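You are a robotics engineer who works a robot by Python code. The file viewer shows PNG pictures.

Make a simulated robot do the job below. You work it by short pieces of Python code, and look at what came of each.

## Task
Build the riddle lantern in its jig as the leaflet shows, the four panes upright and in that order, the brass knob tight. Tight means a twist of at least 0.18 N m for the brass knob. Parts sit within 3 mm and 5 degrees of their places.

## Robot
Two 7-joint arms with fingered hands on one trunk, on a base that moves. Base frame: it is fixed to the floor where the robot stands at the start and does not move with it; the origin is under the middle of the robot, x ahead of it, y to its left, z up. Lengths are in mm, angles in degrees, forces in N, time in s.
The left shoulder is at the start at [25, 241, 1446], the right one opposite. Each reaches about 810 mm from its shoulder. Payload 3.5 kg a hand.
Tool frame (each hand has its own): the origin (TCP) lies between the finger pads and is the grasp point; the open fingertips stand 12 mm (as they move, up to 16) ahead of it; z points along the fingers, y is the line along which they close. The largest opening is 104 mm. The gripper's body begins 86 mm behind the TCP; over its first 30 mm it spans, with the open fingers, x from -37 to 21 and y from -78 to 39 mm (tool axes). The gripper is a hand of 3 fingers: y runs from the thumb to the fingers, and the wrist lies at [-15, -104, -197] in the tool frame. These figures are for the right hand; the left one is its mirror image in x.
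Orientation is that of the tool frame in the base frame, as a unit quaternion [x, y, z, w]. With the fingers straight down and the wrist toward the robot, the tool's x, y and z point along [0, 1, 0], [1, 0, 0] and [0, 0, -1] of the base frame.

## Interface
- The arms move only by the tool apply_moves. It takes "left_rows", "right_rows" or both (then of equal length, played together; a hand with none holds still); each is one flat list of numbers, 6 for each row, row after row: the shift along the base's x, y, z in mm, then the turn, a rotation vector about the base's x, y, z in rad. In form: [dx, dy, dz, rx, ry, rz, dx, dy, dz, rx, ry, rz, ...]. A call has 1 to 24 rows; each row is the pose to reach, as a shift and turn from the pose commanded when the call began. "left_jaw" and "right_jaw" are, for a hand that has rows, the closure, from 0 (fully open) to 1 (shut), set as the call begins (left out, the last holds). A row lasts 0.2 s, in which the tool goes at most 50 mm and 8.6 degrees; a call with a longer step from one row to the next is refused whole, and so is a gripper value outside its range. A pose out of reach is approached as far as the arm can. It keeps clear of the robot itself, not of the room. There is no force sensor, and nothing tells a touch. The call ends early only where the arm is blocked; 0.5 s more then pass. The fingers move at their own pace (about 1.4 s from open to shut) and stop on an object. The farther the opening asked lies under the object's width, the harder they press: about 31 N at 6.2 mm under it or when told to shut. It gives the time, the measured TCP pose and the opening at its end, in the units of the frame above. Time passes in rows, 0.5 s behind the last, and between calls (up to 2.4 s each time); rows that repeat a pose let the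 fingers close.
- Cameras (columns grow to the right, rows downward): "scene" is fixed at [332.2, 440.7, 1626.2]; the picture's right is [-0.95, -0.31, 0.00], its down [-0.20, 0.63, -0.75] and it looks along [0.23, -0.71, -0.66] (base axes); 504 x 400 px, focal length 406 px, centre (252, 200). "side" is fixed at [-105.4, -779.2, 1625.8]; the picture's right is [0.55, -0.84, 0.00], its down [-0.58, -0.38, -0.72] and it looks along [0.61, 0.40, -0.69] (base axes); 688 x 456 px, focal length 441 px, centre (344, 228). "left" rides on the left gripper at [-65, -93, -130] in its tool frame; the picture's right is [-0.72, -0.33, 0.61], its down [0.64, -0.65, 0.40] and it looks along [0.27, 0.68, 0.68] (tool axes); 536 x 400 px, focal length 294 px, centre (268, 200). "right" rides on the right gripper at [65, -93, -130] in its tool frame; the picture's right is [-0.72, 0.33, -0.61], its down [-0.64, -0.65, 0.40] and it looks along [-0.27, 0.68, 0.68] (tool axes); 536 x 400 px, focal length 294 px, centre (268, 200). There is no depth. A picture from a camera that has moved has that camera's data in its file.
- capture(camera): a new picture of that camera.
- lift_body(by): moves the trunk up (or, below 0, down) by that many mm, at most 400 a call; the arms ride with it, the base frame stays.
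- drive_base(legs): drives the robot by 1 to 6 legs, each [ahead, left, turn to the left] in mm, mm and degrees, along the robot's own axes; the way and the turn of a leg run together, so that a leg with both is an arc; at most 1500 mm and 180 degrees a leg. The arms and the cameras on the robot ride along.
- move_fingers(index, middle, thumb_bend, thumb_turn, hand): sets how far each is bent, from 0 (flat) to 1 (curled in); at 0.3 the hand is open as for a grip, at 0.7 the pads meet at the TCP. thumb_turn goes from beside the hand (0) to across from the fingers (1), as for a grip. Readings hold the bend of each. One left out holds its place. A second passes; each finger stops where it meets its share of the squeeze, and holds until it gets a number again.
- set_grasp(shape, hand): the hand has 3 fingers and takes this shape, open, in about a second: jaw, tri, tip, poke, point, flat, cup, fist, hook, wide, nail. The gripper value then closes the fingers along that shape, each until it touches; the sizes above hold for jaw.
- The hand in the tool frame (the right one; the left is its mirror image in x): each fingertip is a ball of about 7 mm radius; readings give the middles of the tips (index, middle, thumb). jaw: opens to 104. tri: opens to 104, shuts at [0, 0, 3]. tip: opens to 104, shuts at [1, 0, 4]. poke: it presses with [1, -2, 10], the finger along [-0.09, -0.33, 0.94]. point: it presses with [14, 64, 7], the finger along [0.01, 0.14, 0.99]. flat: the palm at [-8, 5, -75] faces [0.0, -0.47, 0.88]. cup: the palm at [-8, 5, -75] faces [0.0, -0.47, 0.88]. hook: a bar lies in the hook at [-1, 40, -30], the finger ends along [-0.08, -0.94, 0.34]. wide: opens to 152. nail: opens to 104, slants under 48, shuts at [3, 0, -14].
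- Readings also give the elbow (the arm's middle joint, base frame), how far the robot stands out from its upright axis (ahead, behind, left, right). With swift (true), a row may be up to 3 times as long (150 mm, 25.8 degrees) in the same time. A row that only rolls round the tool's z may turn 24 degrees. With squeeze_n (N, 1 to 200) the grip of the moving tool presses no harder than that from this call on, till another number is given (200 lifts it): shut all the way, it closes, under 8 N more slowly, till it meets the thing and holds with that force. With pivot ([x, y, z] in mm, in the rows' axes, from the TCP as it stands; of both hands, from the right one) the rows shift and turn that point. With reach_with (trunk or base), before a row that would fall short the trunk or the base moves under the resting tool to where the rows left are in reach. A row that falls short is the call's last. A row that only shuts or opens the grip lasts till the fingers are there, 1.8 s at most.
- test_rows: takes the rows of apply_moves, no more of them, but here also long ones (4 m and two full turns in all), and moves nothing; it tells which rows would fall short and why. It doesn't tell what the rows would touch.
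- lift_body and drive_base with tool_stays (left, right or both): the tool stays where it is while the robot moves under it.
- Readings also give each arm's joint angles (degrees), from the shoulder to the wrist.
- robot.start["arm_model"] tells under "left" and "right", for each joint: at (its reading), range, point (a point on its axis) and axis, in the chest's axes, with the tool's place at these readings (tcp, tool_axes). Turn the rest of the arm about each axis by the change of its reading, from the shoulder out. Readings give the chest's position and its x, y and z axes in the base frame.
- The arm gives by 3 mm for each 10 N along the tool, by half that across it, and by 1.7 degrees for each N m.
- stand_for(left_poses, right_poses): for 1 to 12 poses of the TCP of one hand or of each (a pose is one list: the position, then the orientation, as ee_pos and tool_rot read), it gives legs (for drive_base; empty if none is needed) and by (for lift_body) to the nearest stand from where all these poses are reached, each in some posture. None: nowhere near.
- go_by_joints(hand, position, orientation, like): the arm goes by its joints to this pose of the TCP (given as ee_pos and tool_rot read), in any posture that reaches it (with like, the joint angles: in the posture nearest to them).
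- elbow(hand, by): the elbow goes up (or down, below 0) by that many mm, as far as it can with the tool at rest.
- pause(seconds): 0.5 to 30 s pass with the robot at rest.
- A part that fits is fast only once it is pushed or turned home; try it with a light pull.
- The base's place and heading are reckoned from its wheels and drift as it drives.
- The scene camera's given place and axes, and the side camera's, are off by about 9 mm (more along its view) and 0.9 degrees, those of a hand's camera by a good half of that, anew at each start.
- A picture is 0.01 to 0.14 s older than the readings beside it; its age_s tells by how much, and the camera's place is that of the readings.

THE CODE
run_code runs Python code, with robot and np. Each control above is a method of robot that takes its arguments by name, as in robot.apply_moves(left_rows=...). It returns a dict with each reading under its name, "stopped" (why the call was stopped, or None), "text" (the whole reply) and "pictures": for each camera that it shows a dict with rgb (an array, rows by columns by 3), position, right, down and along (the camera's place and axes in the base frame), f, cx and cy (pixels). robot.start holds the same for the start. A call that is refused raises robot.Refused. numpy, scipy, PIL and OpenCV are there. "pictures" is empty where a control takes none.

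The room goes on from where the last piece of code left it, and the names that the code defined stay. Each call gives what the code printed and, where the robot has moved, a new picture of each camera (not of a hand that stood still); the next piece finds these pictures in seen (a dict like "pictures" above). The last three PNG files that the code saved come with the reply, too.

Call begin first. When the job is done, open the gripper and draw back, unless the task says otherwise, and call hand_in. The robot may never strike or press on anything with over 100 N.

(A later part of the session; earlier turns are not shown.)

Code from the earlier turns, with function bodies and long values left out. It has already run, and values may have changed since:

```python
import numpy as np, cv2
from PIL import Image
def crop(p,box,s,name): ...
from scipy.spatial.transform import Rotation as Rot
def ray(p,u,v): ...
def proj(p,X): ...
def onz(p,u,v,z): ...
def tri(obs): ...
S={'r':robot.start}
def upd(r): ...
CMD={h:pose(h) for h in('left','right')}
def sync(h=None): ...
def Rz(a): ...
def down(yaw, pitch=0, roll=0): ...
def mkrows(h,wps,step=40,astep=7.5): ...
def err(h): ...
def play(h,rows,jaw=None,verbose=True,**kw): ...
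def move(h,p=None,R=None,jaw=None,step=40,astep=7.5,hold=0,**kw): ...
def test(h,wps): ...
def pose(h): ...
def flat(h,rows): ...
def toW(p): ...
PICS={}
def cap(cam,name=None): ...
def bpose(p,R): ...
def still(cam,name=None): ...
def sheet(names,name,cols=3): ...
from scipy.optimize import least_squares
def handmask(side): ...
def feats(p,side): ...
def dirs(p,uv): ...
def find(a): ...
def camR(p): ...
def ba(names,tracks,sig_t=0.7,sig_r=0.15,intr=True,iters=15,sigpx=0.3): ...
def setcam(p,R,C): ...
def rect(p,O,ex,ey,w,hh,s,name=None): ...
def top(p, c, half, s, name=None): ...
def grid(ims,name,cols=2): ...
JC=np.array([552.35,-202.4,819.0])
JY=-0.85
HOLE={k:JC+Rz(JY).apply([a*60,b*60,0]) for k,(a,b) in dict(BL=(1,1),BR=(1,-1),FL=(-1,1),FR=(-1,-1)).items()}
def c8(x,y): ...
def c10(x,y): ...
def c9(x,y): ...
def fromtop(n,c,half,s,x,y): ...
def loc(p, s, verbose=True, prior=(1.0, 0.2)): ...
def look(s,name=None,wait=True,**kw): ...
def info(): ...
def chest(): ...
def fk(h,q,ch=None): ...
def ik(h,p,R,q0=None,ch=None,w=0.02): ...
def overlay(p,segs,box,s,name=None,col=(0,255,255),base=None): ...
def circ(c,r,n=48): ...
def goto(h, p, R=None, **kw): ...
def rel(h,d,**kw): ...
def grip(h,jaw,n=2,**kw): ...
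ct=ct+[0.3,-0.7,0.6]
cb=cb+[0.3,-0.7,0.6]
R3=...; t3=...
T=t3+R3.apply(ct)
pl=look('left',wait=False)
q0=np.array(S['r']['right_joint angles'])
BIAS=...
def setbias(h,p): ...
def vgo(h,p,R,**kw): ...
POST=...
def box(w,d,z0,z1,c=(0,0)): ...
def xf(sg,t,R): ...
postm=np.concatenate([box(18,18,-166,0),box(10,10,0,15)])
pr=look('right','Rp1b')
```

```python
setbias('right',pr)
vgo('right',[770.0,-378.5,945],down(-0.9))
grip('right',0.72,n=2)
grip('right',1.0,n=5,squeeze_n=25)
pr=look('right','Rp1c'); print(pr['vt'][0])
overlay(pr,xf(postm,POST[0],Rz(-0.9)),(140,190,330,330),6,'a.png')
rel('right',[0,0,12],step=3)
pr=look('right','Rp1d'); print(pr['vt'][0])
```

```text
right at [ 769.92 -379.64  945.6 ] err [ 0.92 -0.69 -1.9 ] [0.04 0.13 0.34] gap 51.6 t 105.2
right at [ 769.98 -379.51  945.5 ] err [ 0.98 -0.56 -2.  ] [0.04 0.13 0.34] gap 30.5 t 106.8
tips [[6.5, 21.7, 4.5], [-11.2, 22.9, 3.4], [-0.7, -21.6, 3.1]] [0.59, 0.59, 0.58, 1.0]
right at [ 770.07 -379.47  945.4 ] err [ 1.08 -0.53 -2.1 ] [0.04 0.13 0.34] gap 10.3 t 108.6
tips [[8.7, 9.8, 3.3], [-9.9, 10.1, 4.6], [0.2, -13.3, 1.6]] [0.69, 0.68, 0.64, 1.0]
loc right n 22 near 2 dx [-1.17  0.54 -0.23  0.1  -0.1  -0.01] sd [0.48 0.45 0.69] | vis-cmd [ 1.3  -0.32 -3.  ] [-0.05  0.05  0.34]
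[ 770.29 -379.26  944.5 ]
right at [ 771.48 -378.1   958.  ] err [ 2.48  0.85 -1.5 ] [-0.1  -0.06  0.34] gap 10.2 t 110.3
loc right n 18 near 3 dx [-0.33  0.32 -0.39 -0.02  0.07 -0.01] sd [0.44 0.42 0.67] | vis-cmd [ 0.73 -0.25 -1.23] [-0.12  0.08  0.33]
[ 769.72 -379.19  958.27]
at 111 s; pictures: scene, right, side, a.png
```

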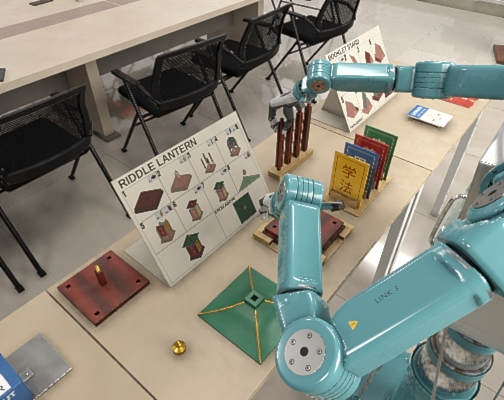

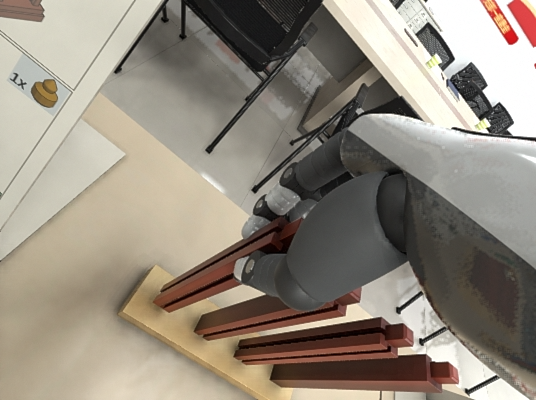

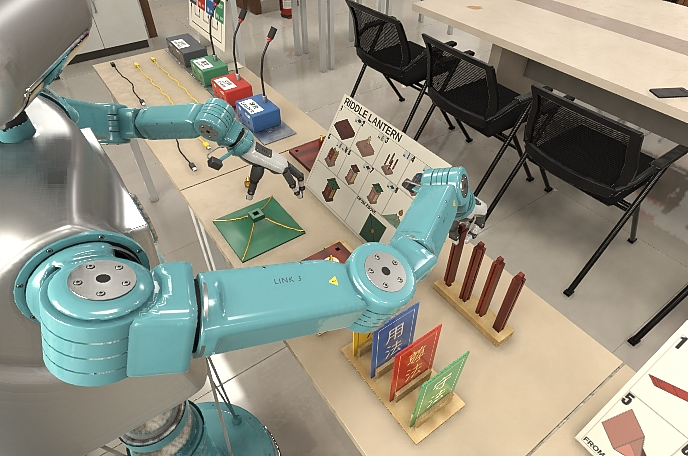

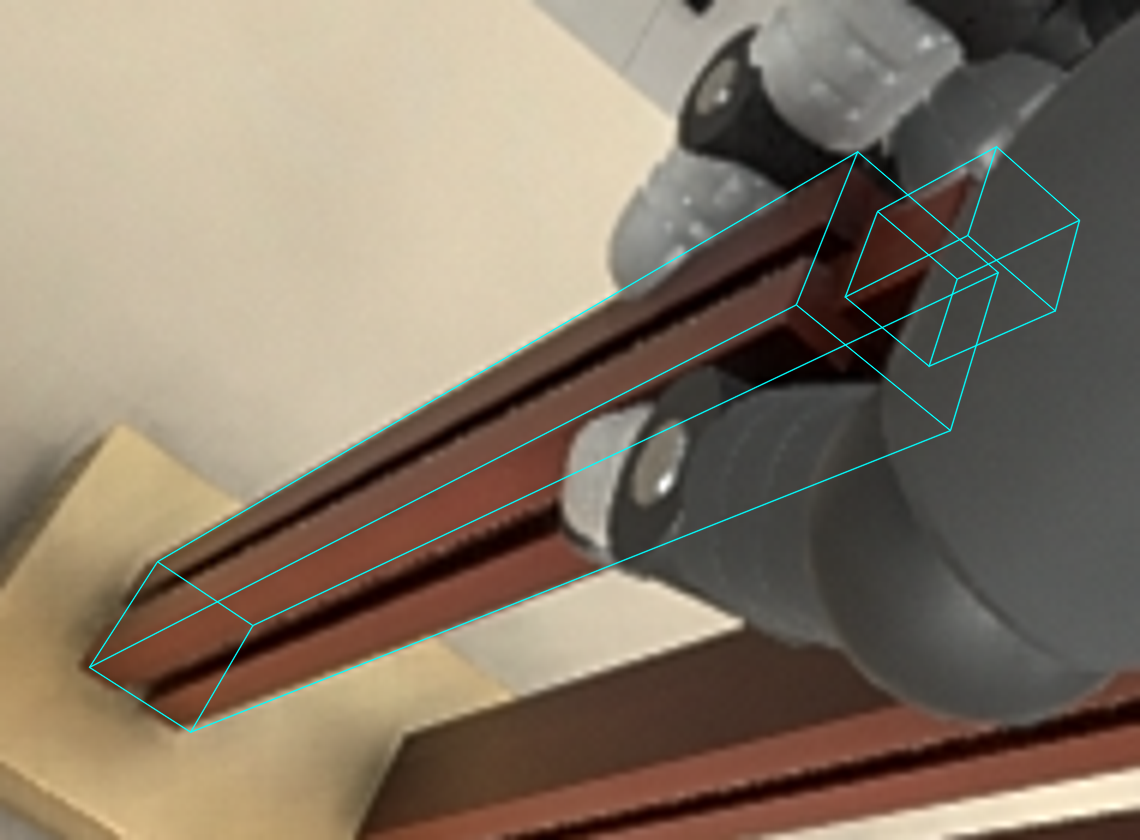

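```python
rel('right',[0,0,20],step=5)
rel('right',[0,0,40],step=20)
vgo('right',[612,-261,1005],down(JY),step=25); info()
move('left',[600,-60,900],down(-35,10)); info()
pr=look('right','Rp1e'); pl=look('left','Lp1e'); print(S['r']['right_fingertips'])
```

```text
right at [ 770.83 -379.51  976.5 ] err [ 1.84 -0.57 -3.  ] [-0.12  0.1   0.24] gap 9.9 t 111.9
right at [ 771.3  -380.19 1017.9 ] err [ 2.3  -1.25 -1.6 ] [-0.12  0.1   0.24] gap 9.7 t 112.8
right at [ 614.53 -261.6  1006.3 ] err [ 3.53 -0.15 -1.2 ] [-0.12  0.1   0.19] gap 5.4 t 115.1
left tcp [518.69 -19.95 959.5 ] elbow [ 263.06  257.44 1103.6 ] q [36.6, 49.3, -44.8, 122.8, 43.1, -70.2, 25.8]
right tcp [ 614.53 -261.6  1006.3 ] elbow [ 395.84 -530.49 1165.7 ] q [71.2, 22.3, -74.0, 99.2, 34.4, -87.6, 70.7]
chest [ 111.27 -199.64 1276.1 ] bow 4.5023508929616725 [[0.9337, -0.3493, -0.0785], [0.3503, 0.9366, 0.0], [0.0735, -0.0275, 0.9969]] [-370.0, 384.0]
left at [596.98 -56.34 898.7 ] err [-3.02  3.66 -1.3 ] [ 0.27  0.46 -0.28] gap 103.7 t 116.3
left tcp [596.98 -56.34 898.7 ] elbow [ 278.83  215.62 1072.9 ] q [36.5, 38.6, -48.4, 100.9, 40.0, -48.8, 11.9]
right tcp [ 614.46 -261.41 1006.3 ] elbow [ 395.84 -530.49 1165.7 ] q [71.2, 22.3, -74.0, 99.2, 34.4, -87.6, 70.7]
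chest [ 111.04 -199.61 1276.1 ] bow 4.490856356660252 [[0.9338, -0.3492, -0.0783], [0.3503, 0.9366, 0.0], [0.0734, -0.0274, 0.9969]] [-370.0, 384.0]
loc right n 201 near 188 dx [ 0.42 -1.25  0.95 -0.03  0.   -0.1 ] sd [0.11 0.15 0.12] | vis-cmd [ 3.12 -0.34 -1.11] [-0.08  0.13  0.28]
loc left n 108 near 107 dx [-0.5   1.45  0.72 -0.    0.02  0.04] sd [0.11 0.24 0.18] | vis-cmd [-4.13  2.87 -0.97] [ 0.09  0.32 -0.12]
[[7.6, 11.3, 4.0], [-10.5, 2.0, 3.0], [0.1, -10.0, 1.7]]
at 117 s; pictures: scene, right, left, side
```

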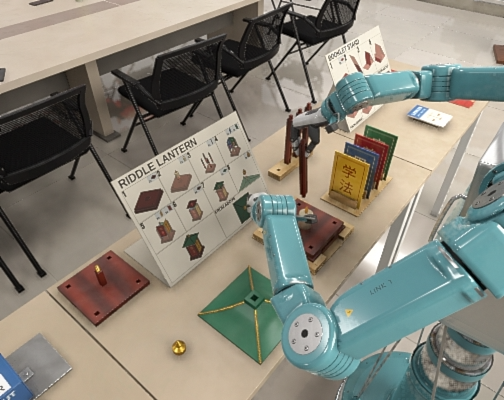

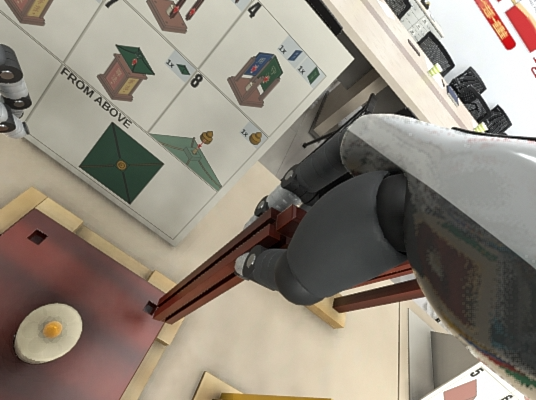

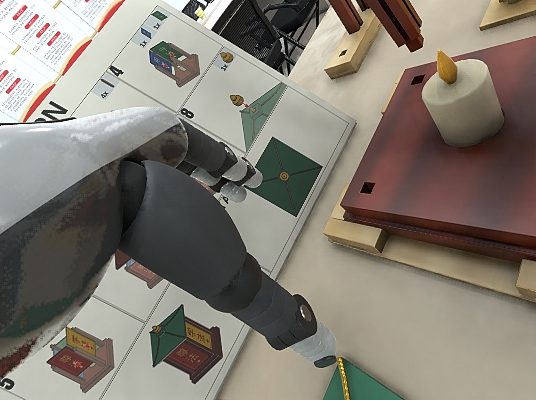

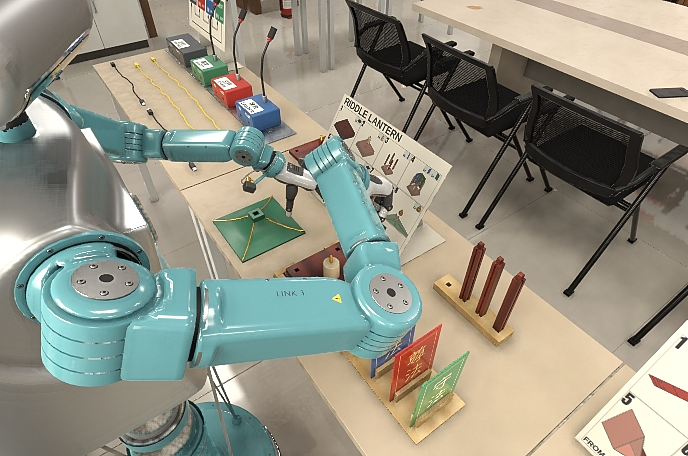

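```python
t0,R0_=PICS['Rp1c']['vt']; t3,R3=pr['vt']
pt=R0_.inv().apply(POST[0]-t0); pR=R0_.inv()*Rz(-0.9)
Tn=t3+R3.apply(pt); Rn=R3*pR
overlay(pr,xf(postm,Tn,Rn),(130,170,340,340),6,'a.png')
overlay(pl,xf(postm,Tn,Rn),(340,0,470,100),8,'b.png')
crop(seen['scene'],(270,90,350,210),8,'c.png')
```

```text
at 117 s; pictures: a.png, b.png, c.png
```

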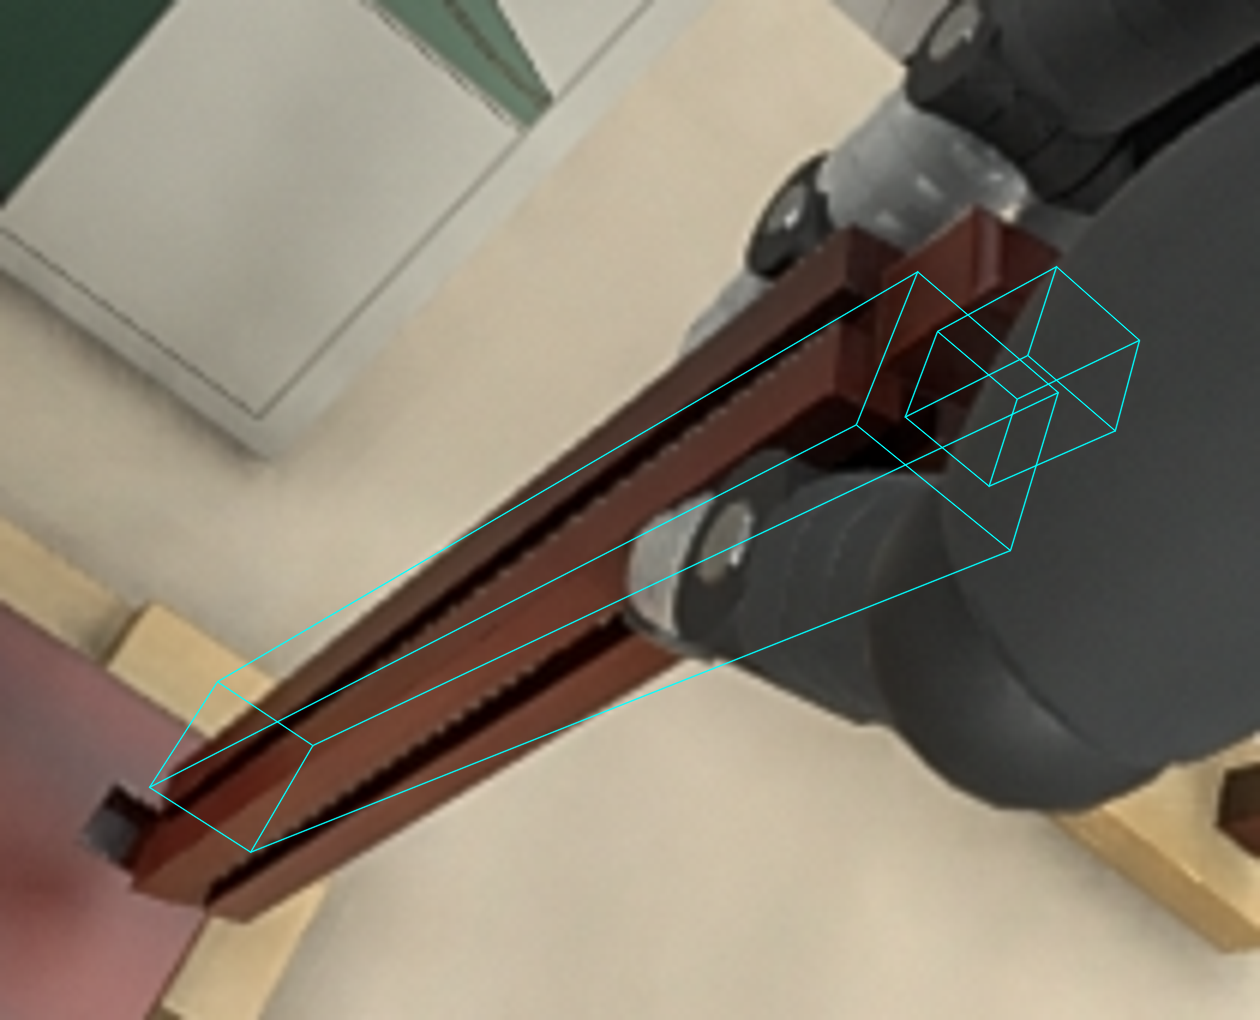

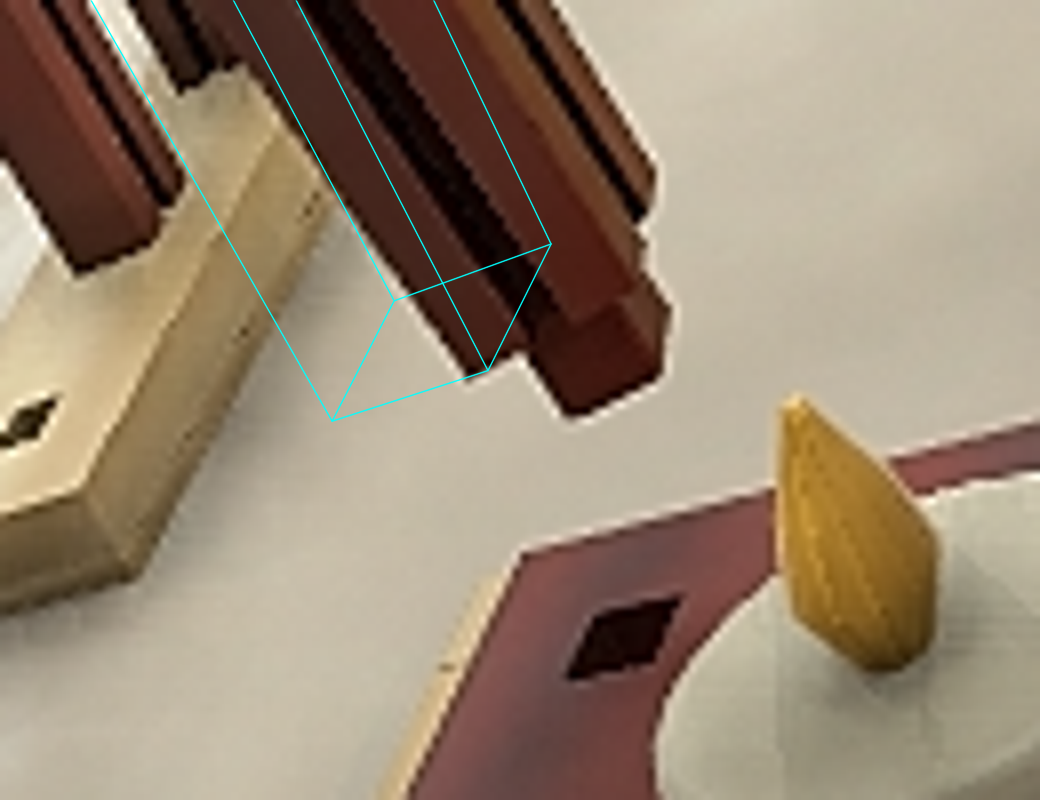

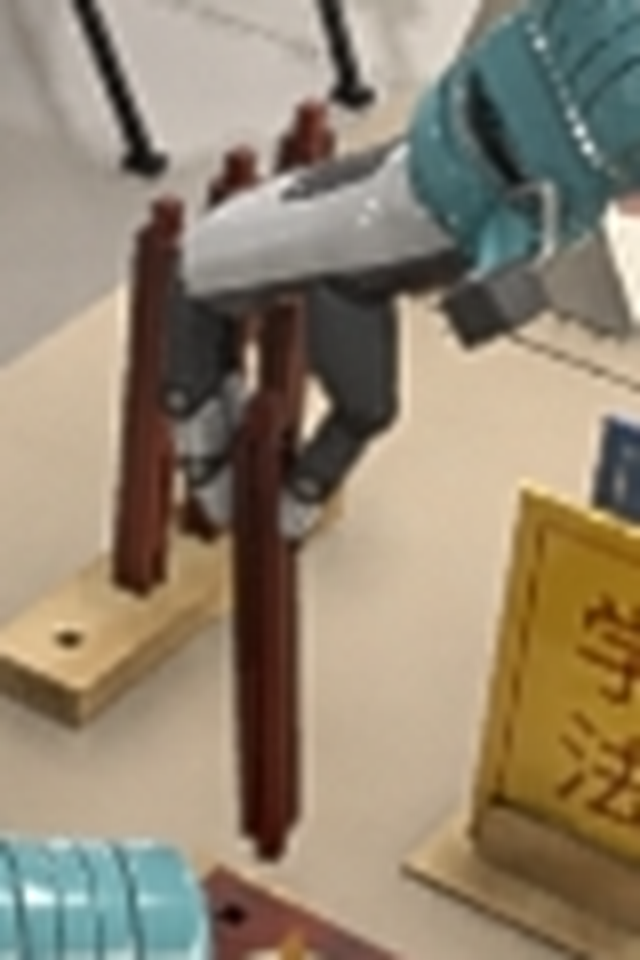

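```python
from scipy.ndimage import map_coordinates, gaussian_filter
def B_(w,d,z0,z1,c=(0,0)): return (np.array([c[0]-w/2,c[1]-d/2,z0]),np.array([c[0]+w/2,c[1]+d/2,z1]))
def bsegs(boxes): return np.concatenate([box(hi[0]-lo[0],hi[1]-lo[1],lo[2],hi[2],((lo+hi)/2)[:2]) for lo,hi in boxes])
def hit(o,P,lo,hi,eps=0.15):
    # is the way from P to the eye o blocked by the box?
    d=o-P; d=np.where(np.abs(d)<1e-9,1e-9,d)
    t1=(lo+eps-P)/d;t2=(hi-eps-P)/d
    tn=np.minimum(t1,t2).max(1);tf=np.maximum(t1,t2).min(1)
    return (tn<tf)&(tf>0)&(tn<1)
def samples(boxes,t,R,p,sp=2.0,inner=False):
    o=R.inv().apply(p['position']-t);Ps=[];Ds=[]
    for bi,(lo,hi) in enumerate(boxes):
        for ax in range(3):
            a,b=[k for k in range(3) if k!=ax]
            for sa in(0,1):
                for sb in(0,1):
                    fa=(o[a]>hi[a]) if sa else (o[a]<lo[a]); fb=(o[b]>hi[b]) if sb else (o[b]<lo[b])
                    if not(fa or fb) or (fa and fb and not inner): continue
                    L=hi[ax]-lo[ax]; n=max(2,int(L/sp)); 
                    if L<3.5: continue
                    P=np.zeros((n,3));P[:,ax]=np.linspace(lo[ax]+1.2,hi[ax]-1.2,n);P[:,a]=(lo,hi)[sa][a];P[:,b]=(lo,hi)[sb][b]
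                    ok=np.ones(n,bool)
                    for bj,(l2,h2) in enumerate(boxes):
                        if bj==bi: continue
                        ok&=~hit(o,P,l2-0.5,h2+0.5,0)
                        far=P+(P-o)/np.linalg.norm(P-o,axis=1,keepdims=True)*300
                        ok&=~hit(o,far,l2-0.5,h2+0.5,0)
                    Ps.append(P[ok]);Ds.append(np.tile(np.eye(3)[ax],(ok.sum(),1)))
    return np.concatenate(Ps),np.concatenate(Ds)
def edges(p,uv,nr,rad):
    if 'fl' not in p: p['fl']=gaussian_filter(p['rgb'].astype(np.float32),(0.6,0.6,0))
    s=np.arange(-rad-1,rad+1.01,0.25); tg=np.stack([-nr[:,1],nr[:,0]],1)
    pr_=0
    for k in(-1,0,1):
        xy=uv[:,None,:]+s[None,:,None]*nr[:,None,:]+k*tg[:,None,:]-0.5
        pr_=pr_+np.stack([map_coordinates(p['fl'][...,c],[xy[...,1],xy[...,0]],order=1,mode='nearest') for c in range(3)],-1)/3
    gm=np.linalg.norm(pr_[:,4:]-pr_[:,:-4],axis=2); s2=s[2:-2]
    sc=gm*np.exp(-0.5*(s2/(rad*0.9))**2); j=np.clip(sc.argmax(1),0,len(s2)-1)
    # centroid of the peak
    w=np.clip(gm-0.5*gm[np.arange(len(j)),j][:,None],0,None)*(np.abs(s2[None]-s2[j][:,None])<=1.26)
    return (w*s2).sum(1)/(w.sum(1)+1e-9),gm[np.arange(len(j)),j]
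def fit(boxes,t,R,pics,rads=(4,3,2,1.5,1.5),prior=(3,3),sel=None,minc=14,pivot=(0,0,0),inner=False,verbose=True,samp=None,sp=2.0):
    t=np.array(t,float);t0=t.copy();R0=R;pivot=np.array(pivot,float)
    pw=(1/np.r_[np.broadcast_to(prior[0],3),np.broadcast_to(prior[1],3)])**2
    x=np.zeros(6);c0=t0+R0.apply(pivot)
    def P_(x):
        Rn=Rot.from_rotvec(np.radians(x[3:]))*R0; return c0+x[:3]-Rn.apply(pivot),Rn
    for rad in rads:
        t,R=P_(x);obs=[]
        for k,p in enumerate(pics):
            P,D=samples(boxes,t,R,p,sp=sp,inner=inner) if samp is None else samp(t,R,p)
            W=t+R.apply(P);uv=proj(p,W);tg=proj(p,W+R.apply(D)*0.5)-uv;tg/=np.linalg.norm(tg,axis=1,keepdims=True);nr=np.stack([tg[:,1],-tg[:,0]],1)
            H_,W_=p['rgb'].shape[:2]
            ok=(uv[:,0]>3)&(uv[:,0]<W_-3)&(uv[:,1]>3)&(uv[:,1]<H_-3)&((W-p['position'])@p['along']>20)
            if 'mask' in p: ok&=p['mask'][np.clip(uv[:,1].astype(int),0,H_-1),np.clip(uv[:,0].astype(int),0,W_-1)]>0
            if sel is not None: ok&=sel(k,P,uv)
            P,uv,nr=P[ok],uv[ok],nr[ok]
            if len(P)==0: continue
            s,gm=edges(p,uv,nr,rad);ok=gm>minc
            obs.append((p,P[ok],uv[ok]+nr[ok]*s[ok,None],nr[ok]))
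        def f(x):
            t,R=P_(x);return np.concatenate([((proj(p,t+R.apply(P))-u)*n).sum(1) for p,P,u,n in obs])
        for it in range(4):
            r=f(x);w=1/(1+(r/(rad*0.3))**2)/0.5
            J=np.stack([(f(x+1e-3*np.eye(6)[k])-r)/1e-3*w for k in range(6)],1)
            H=J.T@J+np.diag(pw);x=x-np.linalg.solve(H,J.T@(r*w)+pw*x)
    t,R=P_(x);r=f(x)
    if verbose: print('fit n',[len(o[1]) for o in obs],'inl',round((np.abs(r)<0.5).mean(),2),'med',round(np.median(np.abs(r)),2),'dx',x,'sd',np.sqrt(np.diag(np.linalg.inv(H))))
    FIT['obs']=obs
    return t,R
FIT={}
def show(p,segs,s=6,name=None,around=None,half=60,pts=True,box_=None):
    if box_ is None:
        c=proj(p,around); box_=(int(c[0]-half),int(c[1]-half),int(c[0]-half)+2*half,int(c[1]-half)+2*half)
    im=overlay(p,segs,box_,s)
    if pts:
        for q,P,u,n in FIT.get('obs',[]):
            if q is p:
                for a in (u-box_[:2])*s: cv2.circle(im,(int(a[0]),int(a[1])),1,(255,255,0),-1)
    if name: Image.fromarray(im).save(name)
    return im
def pnp(obs,t,R):
    def f(x): 
        Rn=Rot.from_rotvec(x[3:]/100)*R; return np.concatenate([proj(p,t+x[:3]+Rn.apply(P))-uv for p,P,uv in obs]+[x*0.02])
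    s=least_squares(f,np.zeros(6)); print('pnp res',np.abs(s.fun[:-6]).max()); return t+s.x[:3],Rot.from_rotvec(s.x[3:]/100)*R
PB=[B_(18,18,-166,0),B_(10,10,0,15),B_(10,10,-178,-166)]
a=lambda x,y:(130+x/6,170+y/6); b=lambda x,y:(340+x/8,y/8)
T1,R1=pnp([(pr,[9,9,0],a(850,228)),(pr,[-9,9,0],a(838,395)),(pr,[-9,9,-166],a(133,887)),(pr,[-9,-9,-166],a(245,921)),(pl,[9,9,-166],b(470,380)),(pl,[-9,9,-166],b(628,292)),(pl,[-9,-9,-166],b(658,185))],Tn,Rn)
print(T1,R1.as_euler('xyz',degrees=True))
selp=lambda k,P,uv:(P[:,2]<-60)
T1,R1=fit(PB,T1,R1,[pr,pl],rads=(2,1.5,1.5),pivot=(0,0,-166),sel=selp);print(T1,R1.as_euler('xyz',degrees=True),T1+R1.apply([0,0,-166]))
show(pr,xf(bsegs(PB),T1,R1),6,'a.png',box_=(130,170,340,340));show(pl,xf(bsegs(PB),T1,R1),10,'b.png',box_=(350,0,460,95));
```

```text
pnp res 1.258413144348566
[ 617.94 -258.81 1028.73] [-1.48  5.81 12.03]
fit n [116, 59] inl 0.78 med 0.12 dx [-0.35  0.39  0.06 -0.81 -0.3  -6.54] sd [0.18 0.16 0.24 0.27 0.48 0.99]
[ 617.64 -257.87 1028.76] [-2.33  5.64  5.4 ] [ 602.06 -266.11  863.7 ]
at 117 s; pictures: a.png, b.png
```

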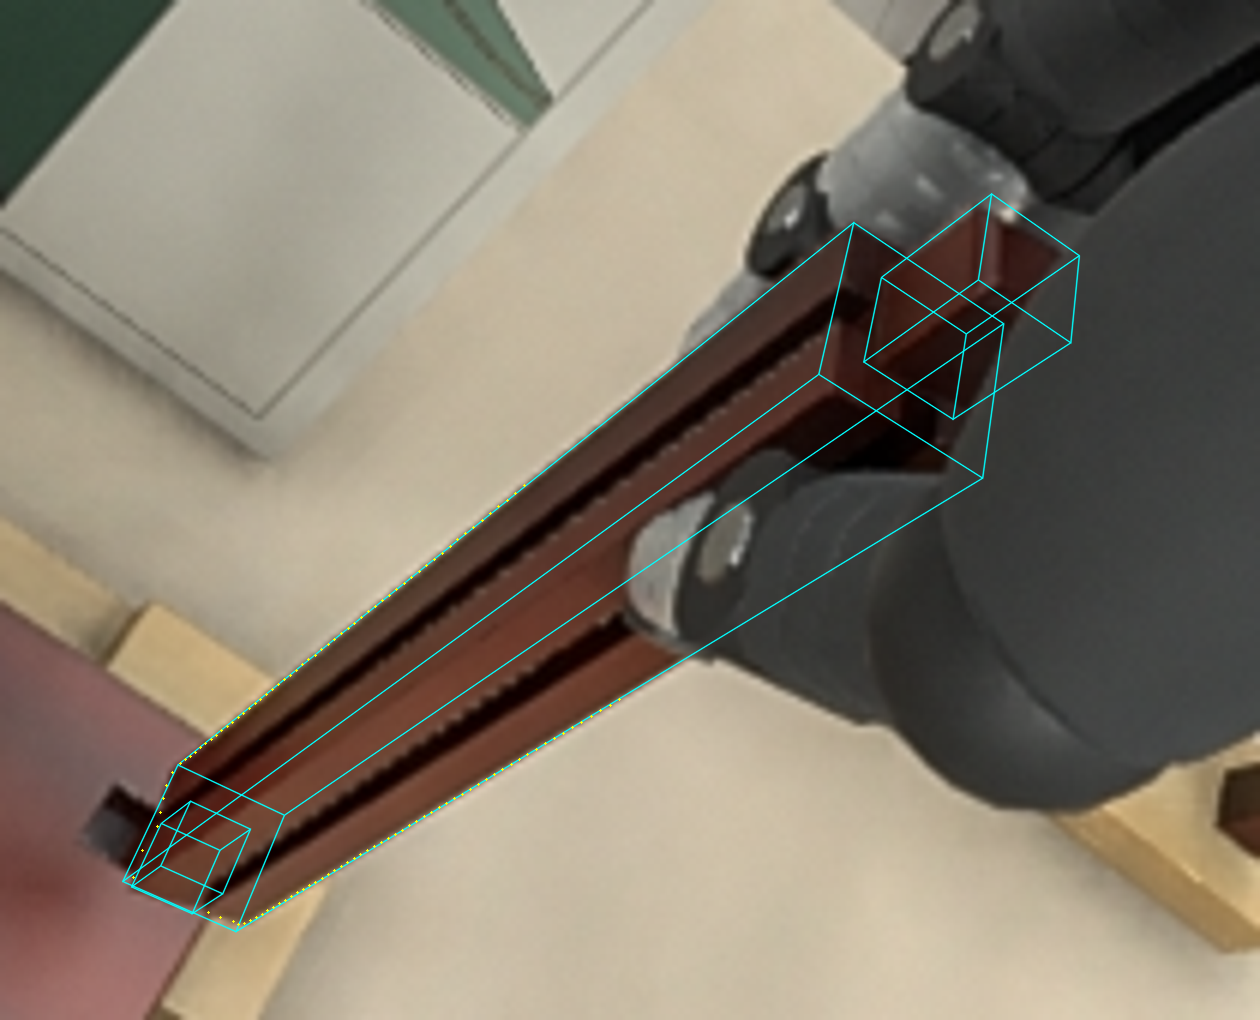

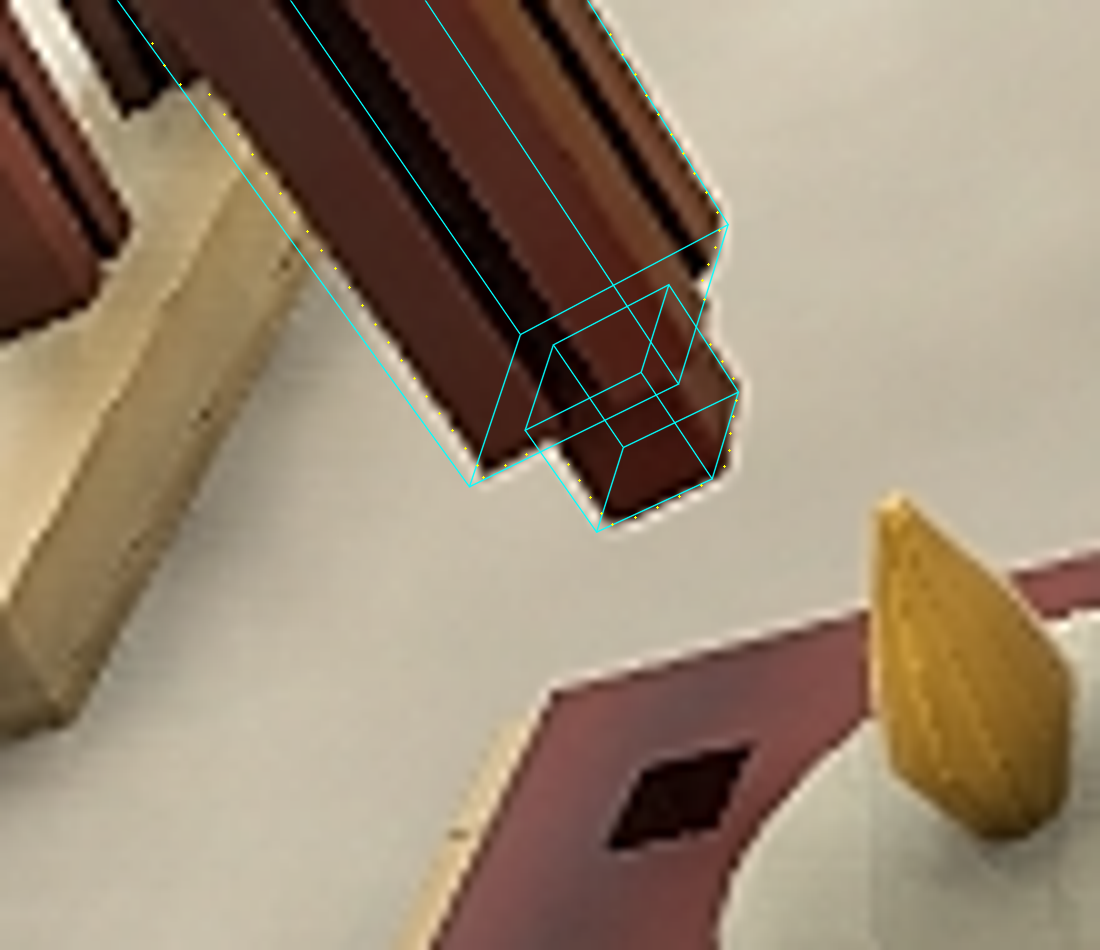

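```python
def postsamp(grooves,zmax=-55,gw=2.0):
    def s(t,R,p):
        P,D=samples(PB,t,R,p,inner=True); k=(P[:,2]<zmax); Ps=[P[k]];Ds=[D[k]]
        o=R.inv().apply(p['position']-t)
        for g_ in grooves:
            n=np.array([*g_,0.]);w=np.array([-g_[1],g_[0],0.])
            if o@n<9+15: continue
            for sg in(-1,1):
                z=np.arange(-163,zmax,2.);Q=n*9+w*gw*sg+z[:,None]*[0,0,1];Ps.append(Q);Ds.append(np.tile([0,0,1.],(len(z),1)))
        return np.concatenate(Ps),np.concatenate(Ds)
    return s
def postsegs(grooves,gw=2.0):
    sg=list(bsegs(PB))
    for g_ in grooves:
        n=np.array([*g_,0.]);w=np.array([-g_[1],g_[0],0.])
        for s_ in(-1,1): sg.append([n*9+w*gw*s_,n*9+w*gw*s_+[0,0,-166]])
    return np.array(sg)
GR=[(-1,0),(0,1)]
def eul(R): return R.as_euler('xyz',degrees=True)
T1,R1=pnp([(pr,[9,9,0],a(850,228)),(pr,[-9,9,0],a(838,395)),(pr,[-9,9,-166],a(133,887)),(pr,[-9,-9,-166],a(245,921)),(pl,[9,9,-166],b(470,380)),(pl,[-9,9,-166],b(628,292)),(pl,[-9,-9,-166],b(658,185))],Tn,Rn)
T1,R1=fit(PB,T1,R1,[pr,pl],rads=(2,1.5,1.5,1.2),pivot=(0,0,-166),samp=postsamp(GR),prior=(3,6));print(T1,eul(R1),T1+R1.apply([0,0,-166]))
pr=look('right','Rp1f'); pl=look('left','Lp1f',wait=False); print(S['r']['right_fingertips'])
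T1,R1=fit(PB,T1,R1,[pr,pl],rads=(2,1.5,1.5,1.2),pivot=(0,0,-166),samp=postsamp(GR),prior=(3,6));print(T1,eul(R1),T1+R1.apply([0,0,-166]))
show(pr,xf(postsegs(GR),T1,R1),6,'a.png',box_=(130,170,340,340));show(pl,xf(postsegs(GR),T1,R1),10,'b.png',box_=(350,0,460,95));
```

```text
pnp res 1.258413144348566
fit n [349, 137] inl 0.69 med 0.3 dx [-1.28  0.44  1.38  0.21  1.35 -0.6 ] sd [0.11 0.12 0.29 0.16 0.28 0.32]
[ 620.62 -259.15 1029.72] [-0.99  7.09 11.48] [ 601.12 -266.05  865.01]
loc right n 195 near 183 dx [ 0.45 -1.17  1.03 -0.04  0.01 -0.11] sd [0.11 0.15 0.12] | vis-cmd [ 3.17 -0.4  -1.12] [-0.1   0.13  0.27]
loc left n 97 near 96 dx [-0.64  1.44  0.72  0.01  0.02  0.04] sd [0.11 0.26 0.18] | vis-cmd [-4.16  2.92 -0.86] [ 0.1   0.32 -0.12]
[[7.6, 11.3, 4.0], [-10.5, 2.0, 3.0], [0.1, -10.0, 1.7]]
fit n [348, 137] inl 0.76 med 0.28 dx [ 0.29 -0.44 -0.54  0.29  0.08  1.81] sd [0.12 0.15 0.24 0.18 0.27 0.32]
[ 620.93 -259.8  1029.19] [-0.69  7.11 13.34] [ 601.42 -266.49  864.47]
at 118 s; pictures: scene, side, a.png, b.png
```

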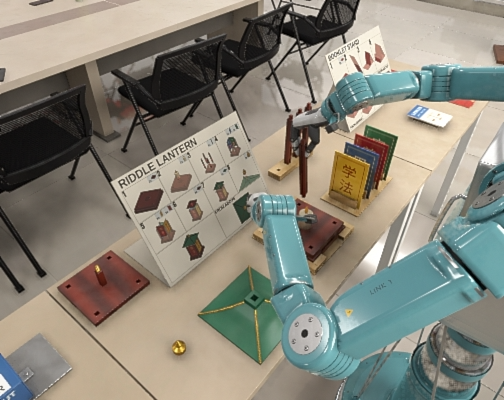

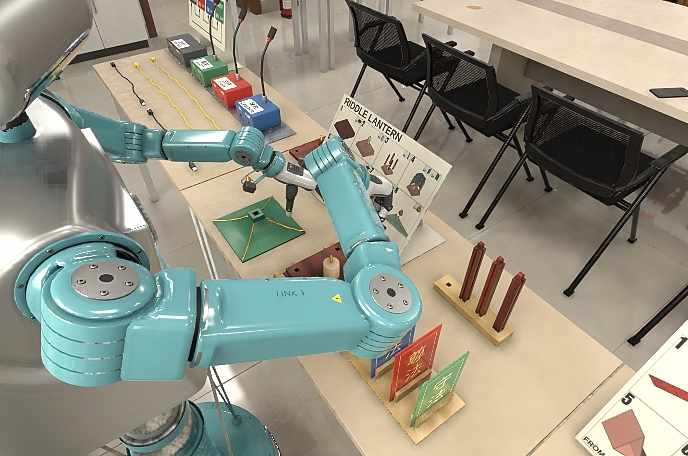

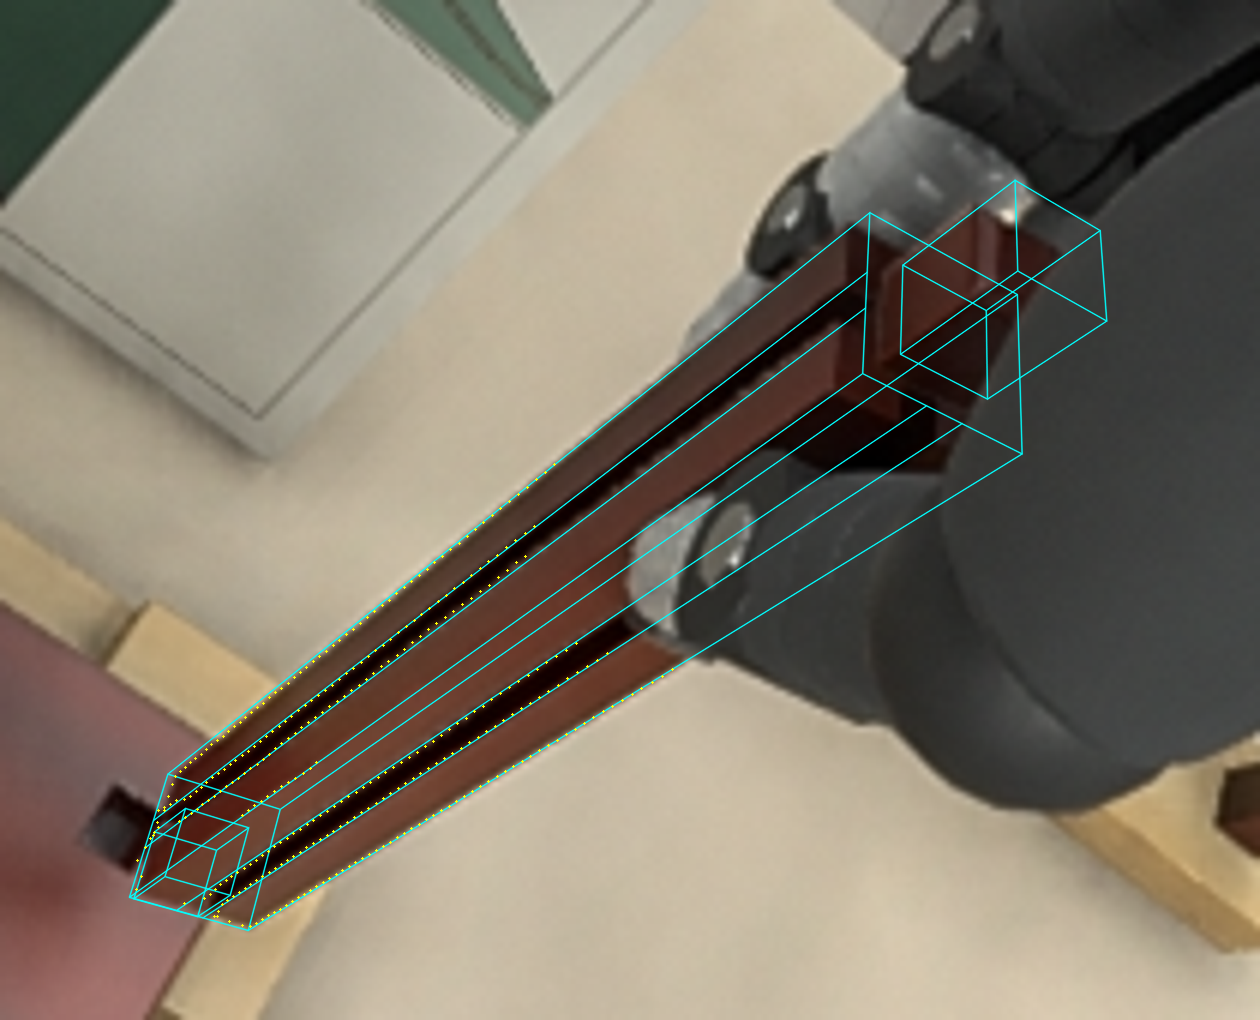

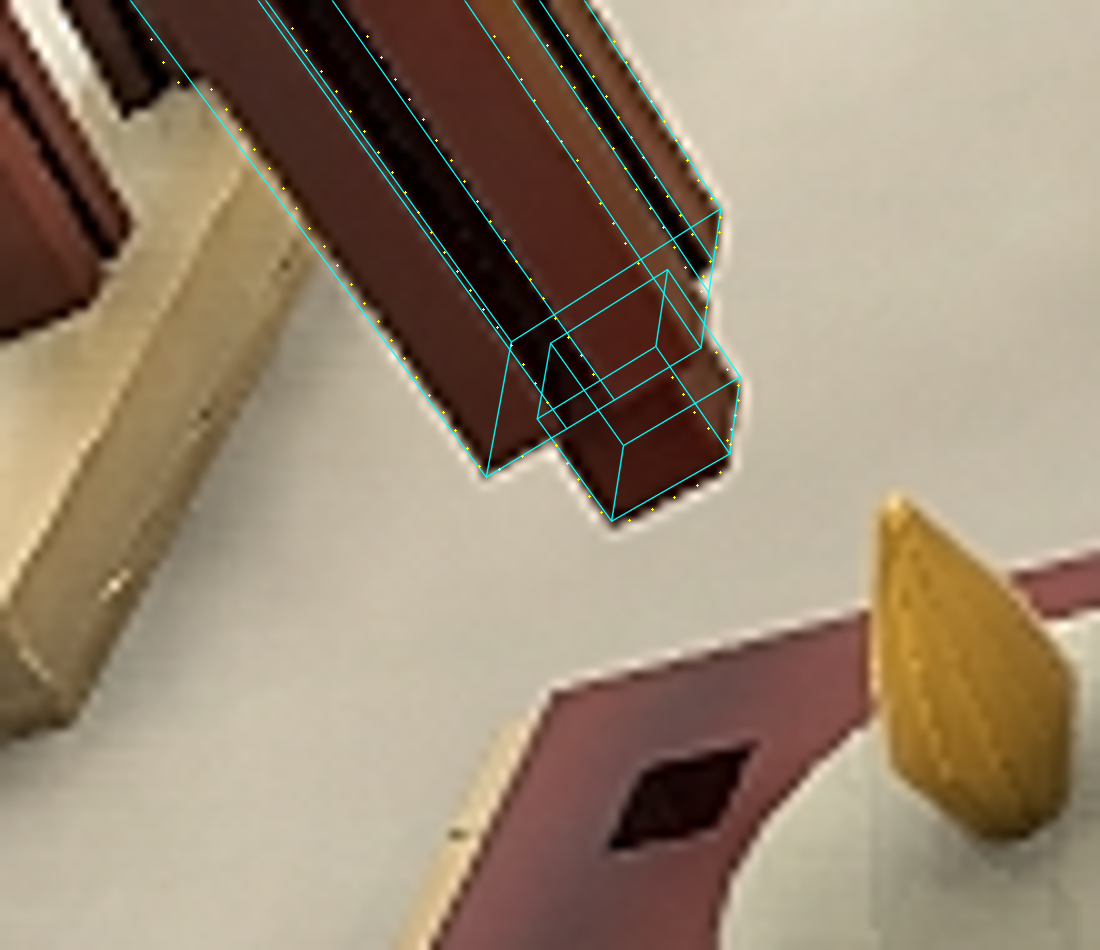

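```python
def postsamp(grooves,zmax=-55,gw=2.0,topv=True):
    def s(t,R,p):
        P,D=samples(PB,t,R,p,inner=True); k=(P[:,2]<zmax)
        if topv and p.get('side')=='right':
            uv=proj(p,t+R.apply(P)); k|=(P[:,2]>-12)&(P[:,2]<11)&(uv[:,0]<HANDX(uv[:,1]))&(uv[:,1]<236)
        Ps=[P[k]];Ds=[D[k]]
        o=R.inv().apply(p['position']-t)
        for g_ in grooves:
            n=np.array([*g_,0.]);w=np.array([-g_[1],g_[0],0.])
            if o@n<9+15: continue
            for sg in(-1,1):
                z=np.arange(-163,zmax,2.);Q=n*9+w*gw*sg+z[:,None]*[0,0,1];Ps.append(Q);Ds.append(np.tile([0,0,1.],(len(z),1)))
        return np.concatenate(Ps),np.concatenate(Ds)
    return s
HANDX=lambda y:np.interp(y,[200,215,235,255],[312,300,289,283])
T1,R1=pnp([(pr,[9,9,0],a(850,228)),(pr,[-9,9,0],a(838,395)),(pr,[-9,9,-166],a(133,887)),(pr,[-9,-9,-166],a(245,921)),(pl,[9,9,-166],b(470,380)),(pl,[-9,9,-166],b(628,292)),(pl,[-9,-9,-166],b(658,185))],Tn,Rn)
T1,R1=fit(PB,T1,R1,[pr,pl],rads=(2,1.5,1.5,1.2,1.2),pivot=(0,0,-166),samp=postsamp(GR),prior=(3,6));print(T1,eul(R1),T1+R1.apply([0,0,-166]))
HELD={}
def sethold(h,p,T,R):
    t,Q=p['vt']; HELD[h]=(Q.inv().apply(T-t),Q.inv()*R); setbias(h,p)
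def heldpose(h,p):
    t,Q=p['vt']; return t+Q.apply(HELD[h][0]),Q*HELD[h][1]
def place(h,T,R,**kw):
    Q=R*HELD[h][1].inv(); return vgo(h,np.array(T,float)-Q.apply(HELD[h][0]),Q,**kw)
sethold('right',pr,T1,R1)
place('right',HOLE['BR']+[0,0,166+12+12],Rz(JY),step=10,astep=3)
test('left',[([600,-90,930],down(-45,20))])
move('left',[600,-90,930],down(-45,20),jaw=0.7); info()
pr=look('right','Rp1g'); pl=look('left','Lp1g',wait=False); print(S['r']['right_fingertips'])
T1,R1=heldpose('right',pr)
T1,R1=fit(PB,T1,R1,[pr,pl],rads=(3,2,1.5,1.5,1.2),pivot=(0,0,-166),samp=postsamp(GR),prior=(3,6));print(T1,eul(R1),T1+R1.apply([0,0,-166])-HOLE['BR'])
def holeseg(k,w=10.4): return xf(box(w,w,0,0),HOLE[k],Rz(JY))
sg=np.concatenate([xf(postsegs(GR),T1,R1),holeseg('BR')])
show(pr,sg,6,'a.png',box_=(120,170,340,340));show(pl,sg,10,'b.png',around=HOLE['BR']+[0,0,25],half=50);
```

```text
pnp res 1.2501941358888757
fit n [368, 135] inl 0.76 med 0.28 dx [-0.53 -0.92  0.2  -0.48  0.5   0.21] sd [0.09 0.09 0.2  0.06 0.09 0.31]
[ 618.87 -258.34 1028.69] [-1.85  6.4  12.19] [ 601.93 -267.49  863.81]
right at [ 608.27 -265.42  984.7 ] err [ 2.82 -0.89 -2.59] [0.11 0.14 0.29] gap 4.3 t 119.2
every row is in reach
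left fingertips at the last pose, as now bent (base frame): [[548.0, -345.0, 946.0], [564.0, -339.0, 946.0], [507.0, -242.0, 907.0]]
left at [597.85 -88.24 929.5 ] err [-2.15  1.76 -0.5 ] [ 0.21  0.25 -0.11] gap 57.3 t 120.1
left tcp [597.85 -88.24 929.5 ] elbow [ 282.41  220.9  1081.4 ] q [37.6, 40.6, -50.1, 101.6, 50.9, -36.8, -0.5]
right tcp [ 608.03 -265.08  985.  ] elbow [ 389.21 -522.71 1143.5 ] q [66.1, 21.1, -75.7, 102.4, 21.9, -93.5, 86.5]
chest [ 111.27 -199.64 1276.1 ] bow 4.5023508929616725 [[0.9337, -0.3492, -0.0785], [0.3503, 0.9366, 0.0], [0.0735, -0.0275, 0.9969]] [-370.0, 384.0]
loc right n 158 near 152 dx [-0.27 -0.56 -0.09  0.02 -0.02  0.06] sd [0.13 0.19 0.16] | vis-cmd [ 2.02 -0.64 -1.64] [0.02 0.25 0.42]
loc left n 29 near 29 dx [ 0.29  0.96 -0.6  -0.11  0.04  0.07] sd [0.29 0.37 0.4 ] | vis-cmd [-1.66  2.58 -1.58] [ 0.07  0.3  -0.08]
[[6.5, 9.6, 4.6], [-10.4, 2.6, 2.7], [-0.2, -9.5, 1.6]]
fit n [354, 356] inl 0.72 med 0.22 dx [-0.94 -0.43  1.28 -0.22 -0.58  3.76] sd [0.1  0.11 0.25 0.08 0.08 0.28]
[ 607.74 -263.4  1009.75] [-0.11 -0.45  3.05] [-2.39 -0.38 24.76]
at 121 s; pictures: scene, right, left, side, a.png, b.png
```

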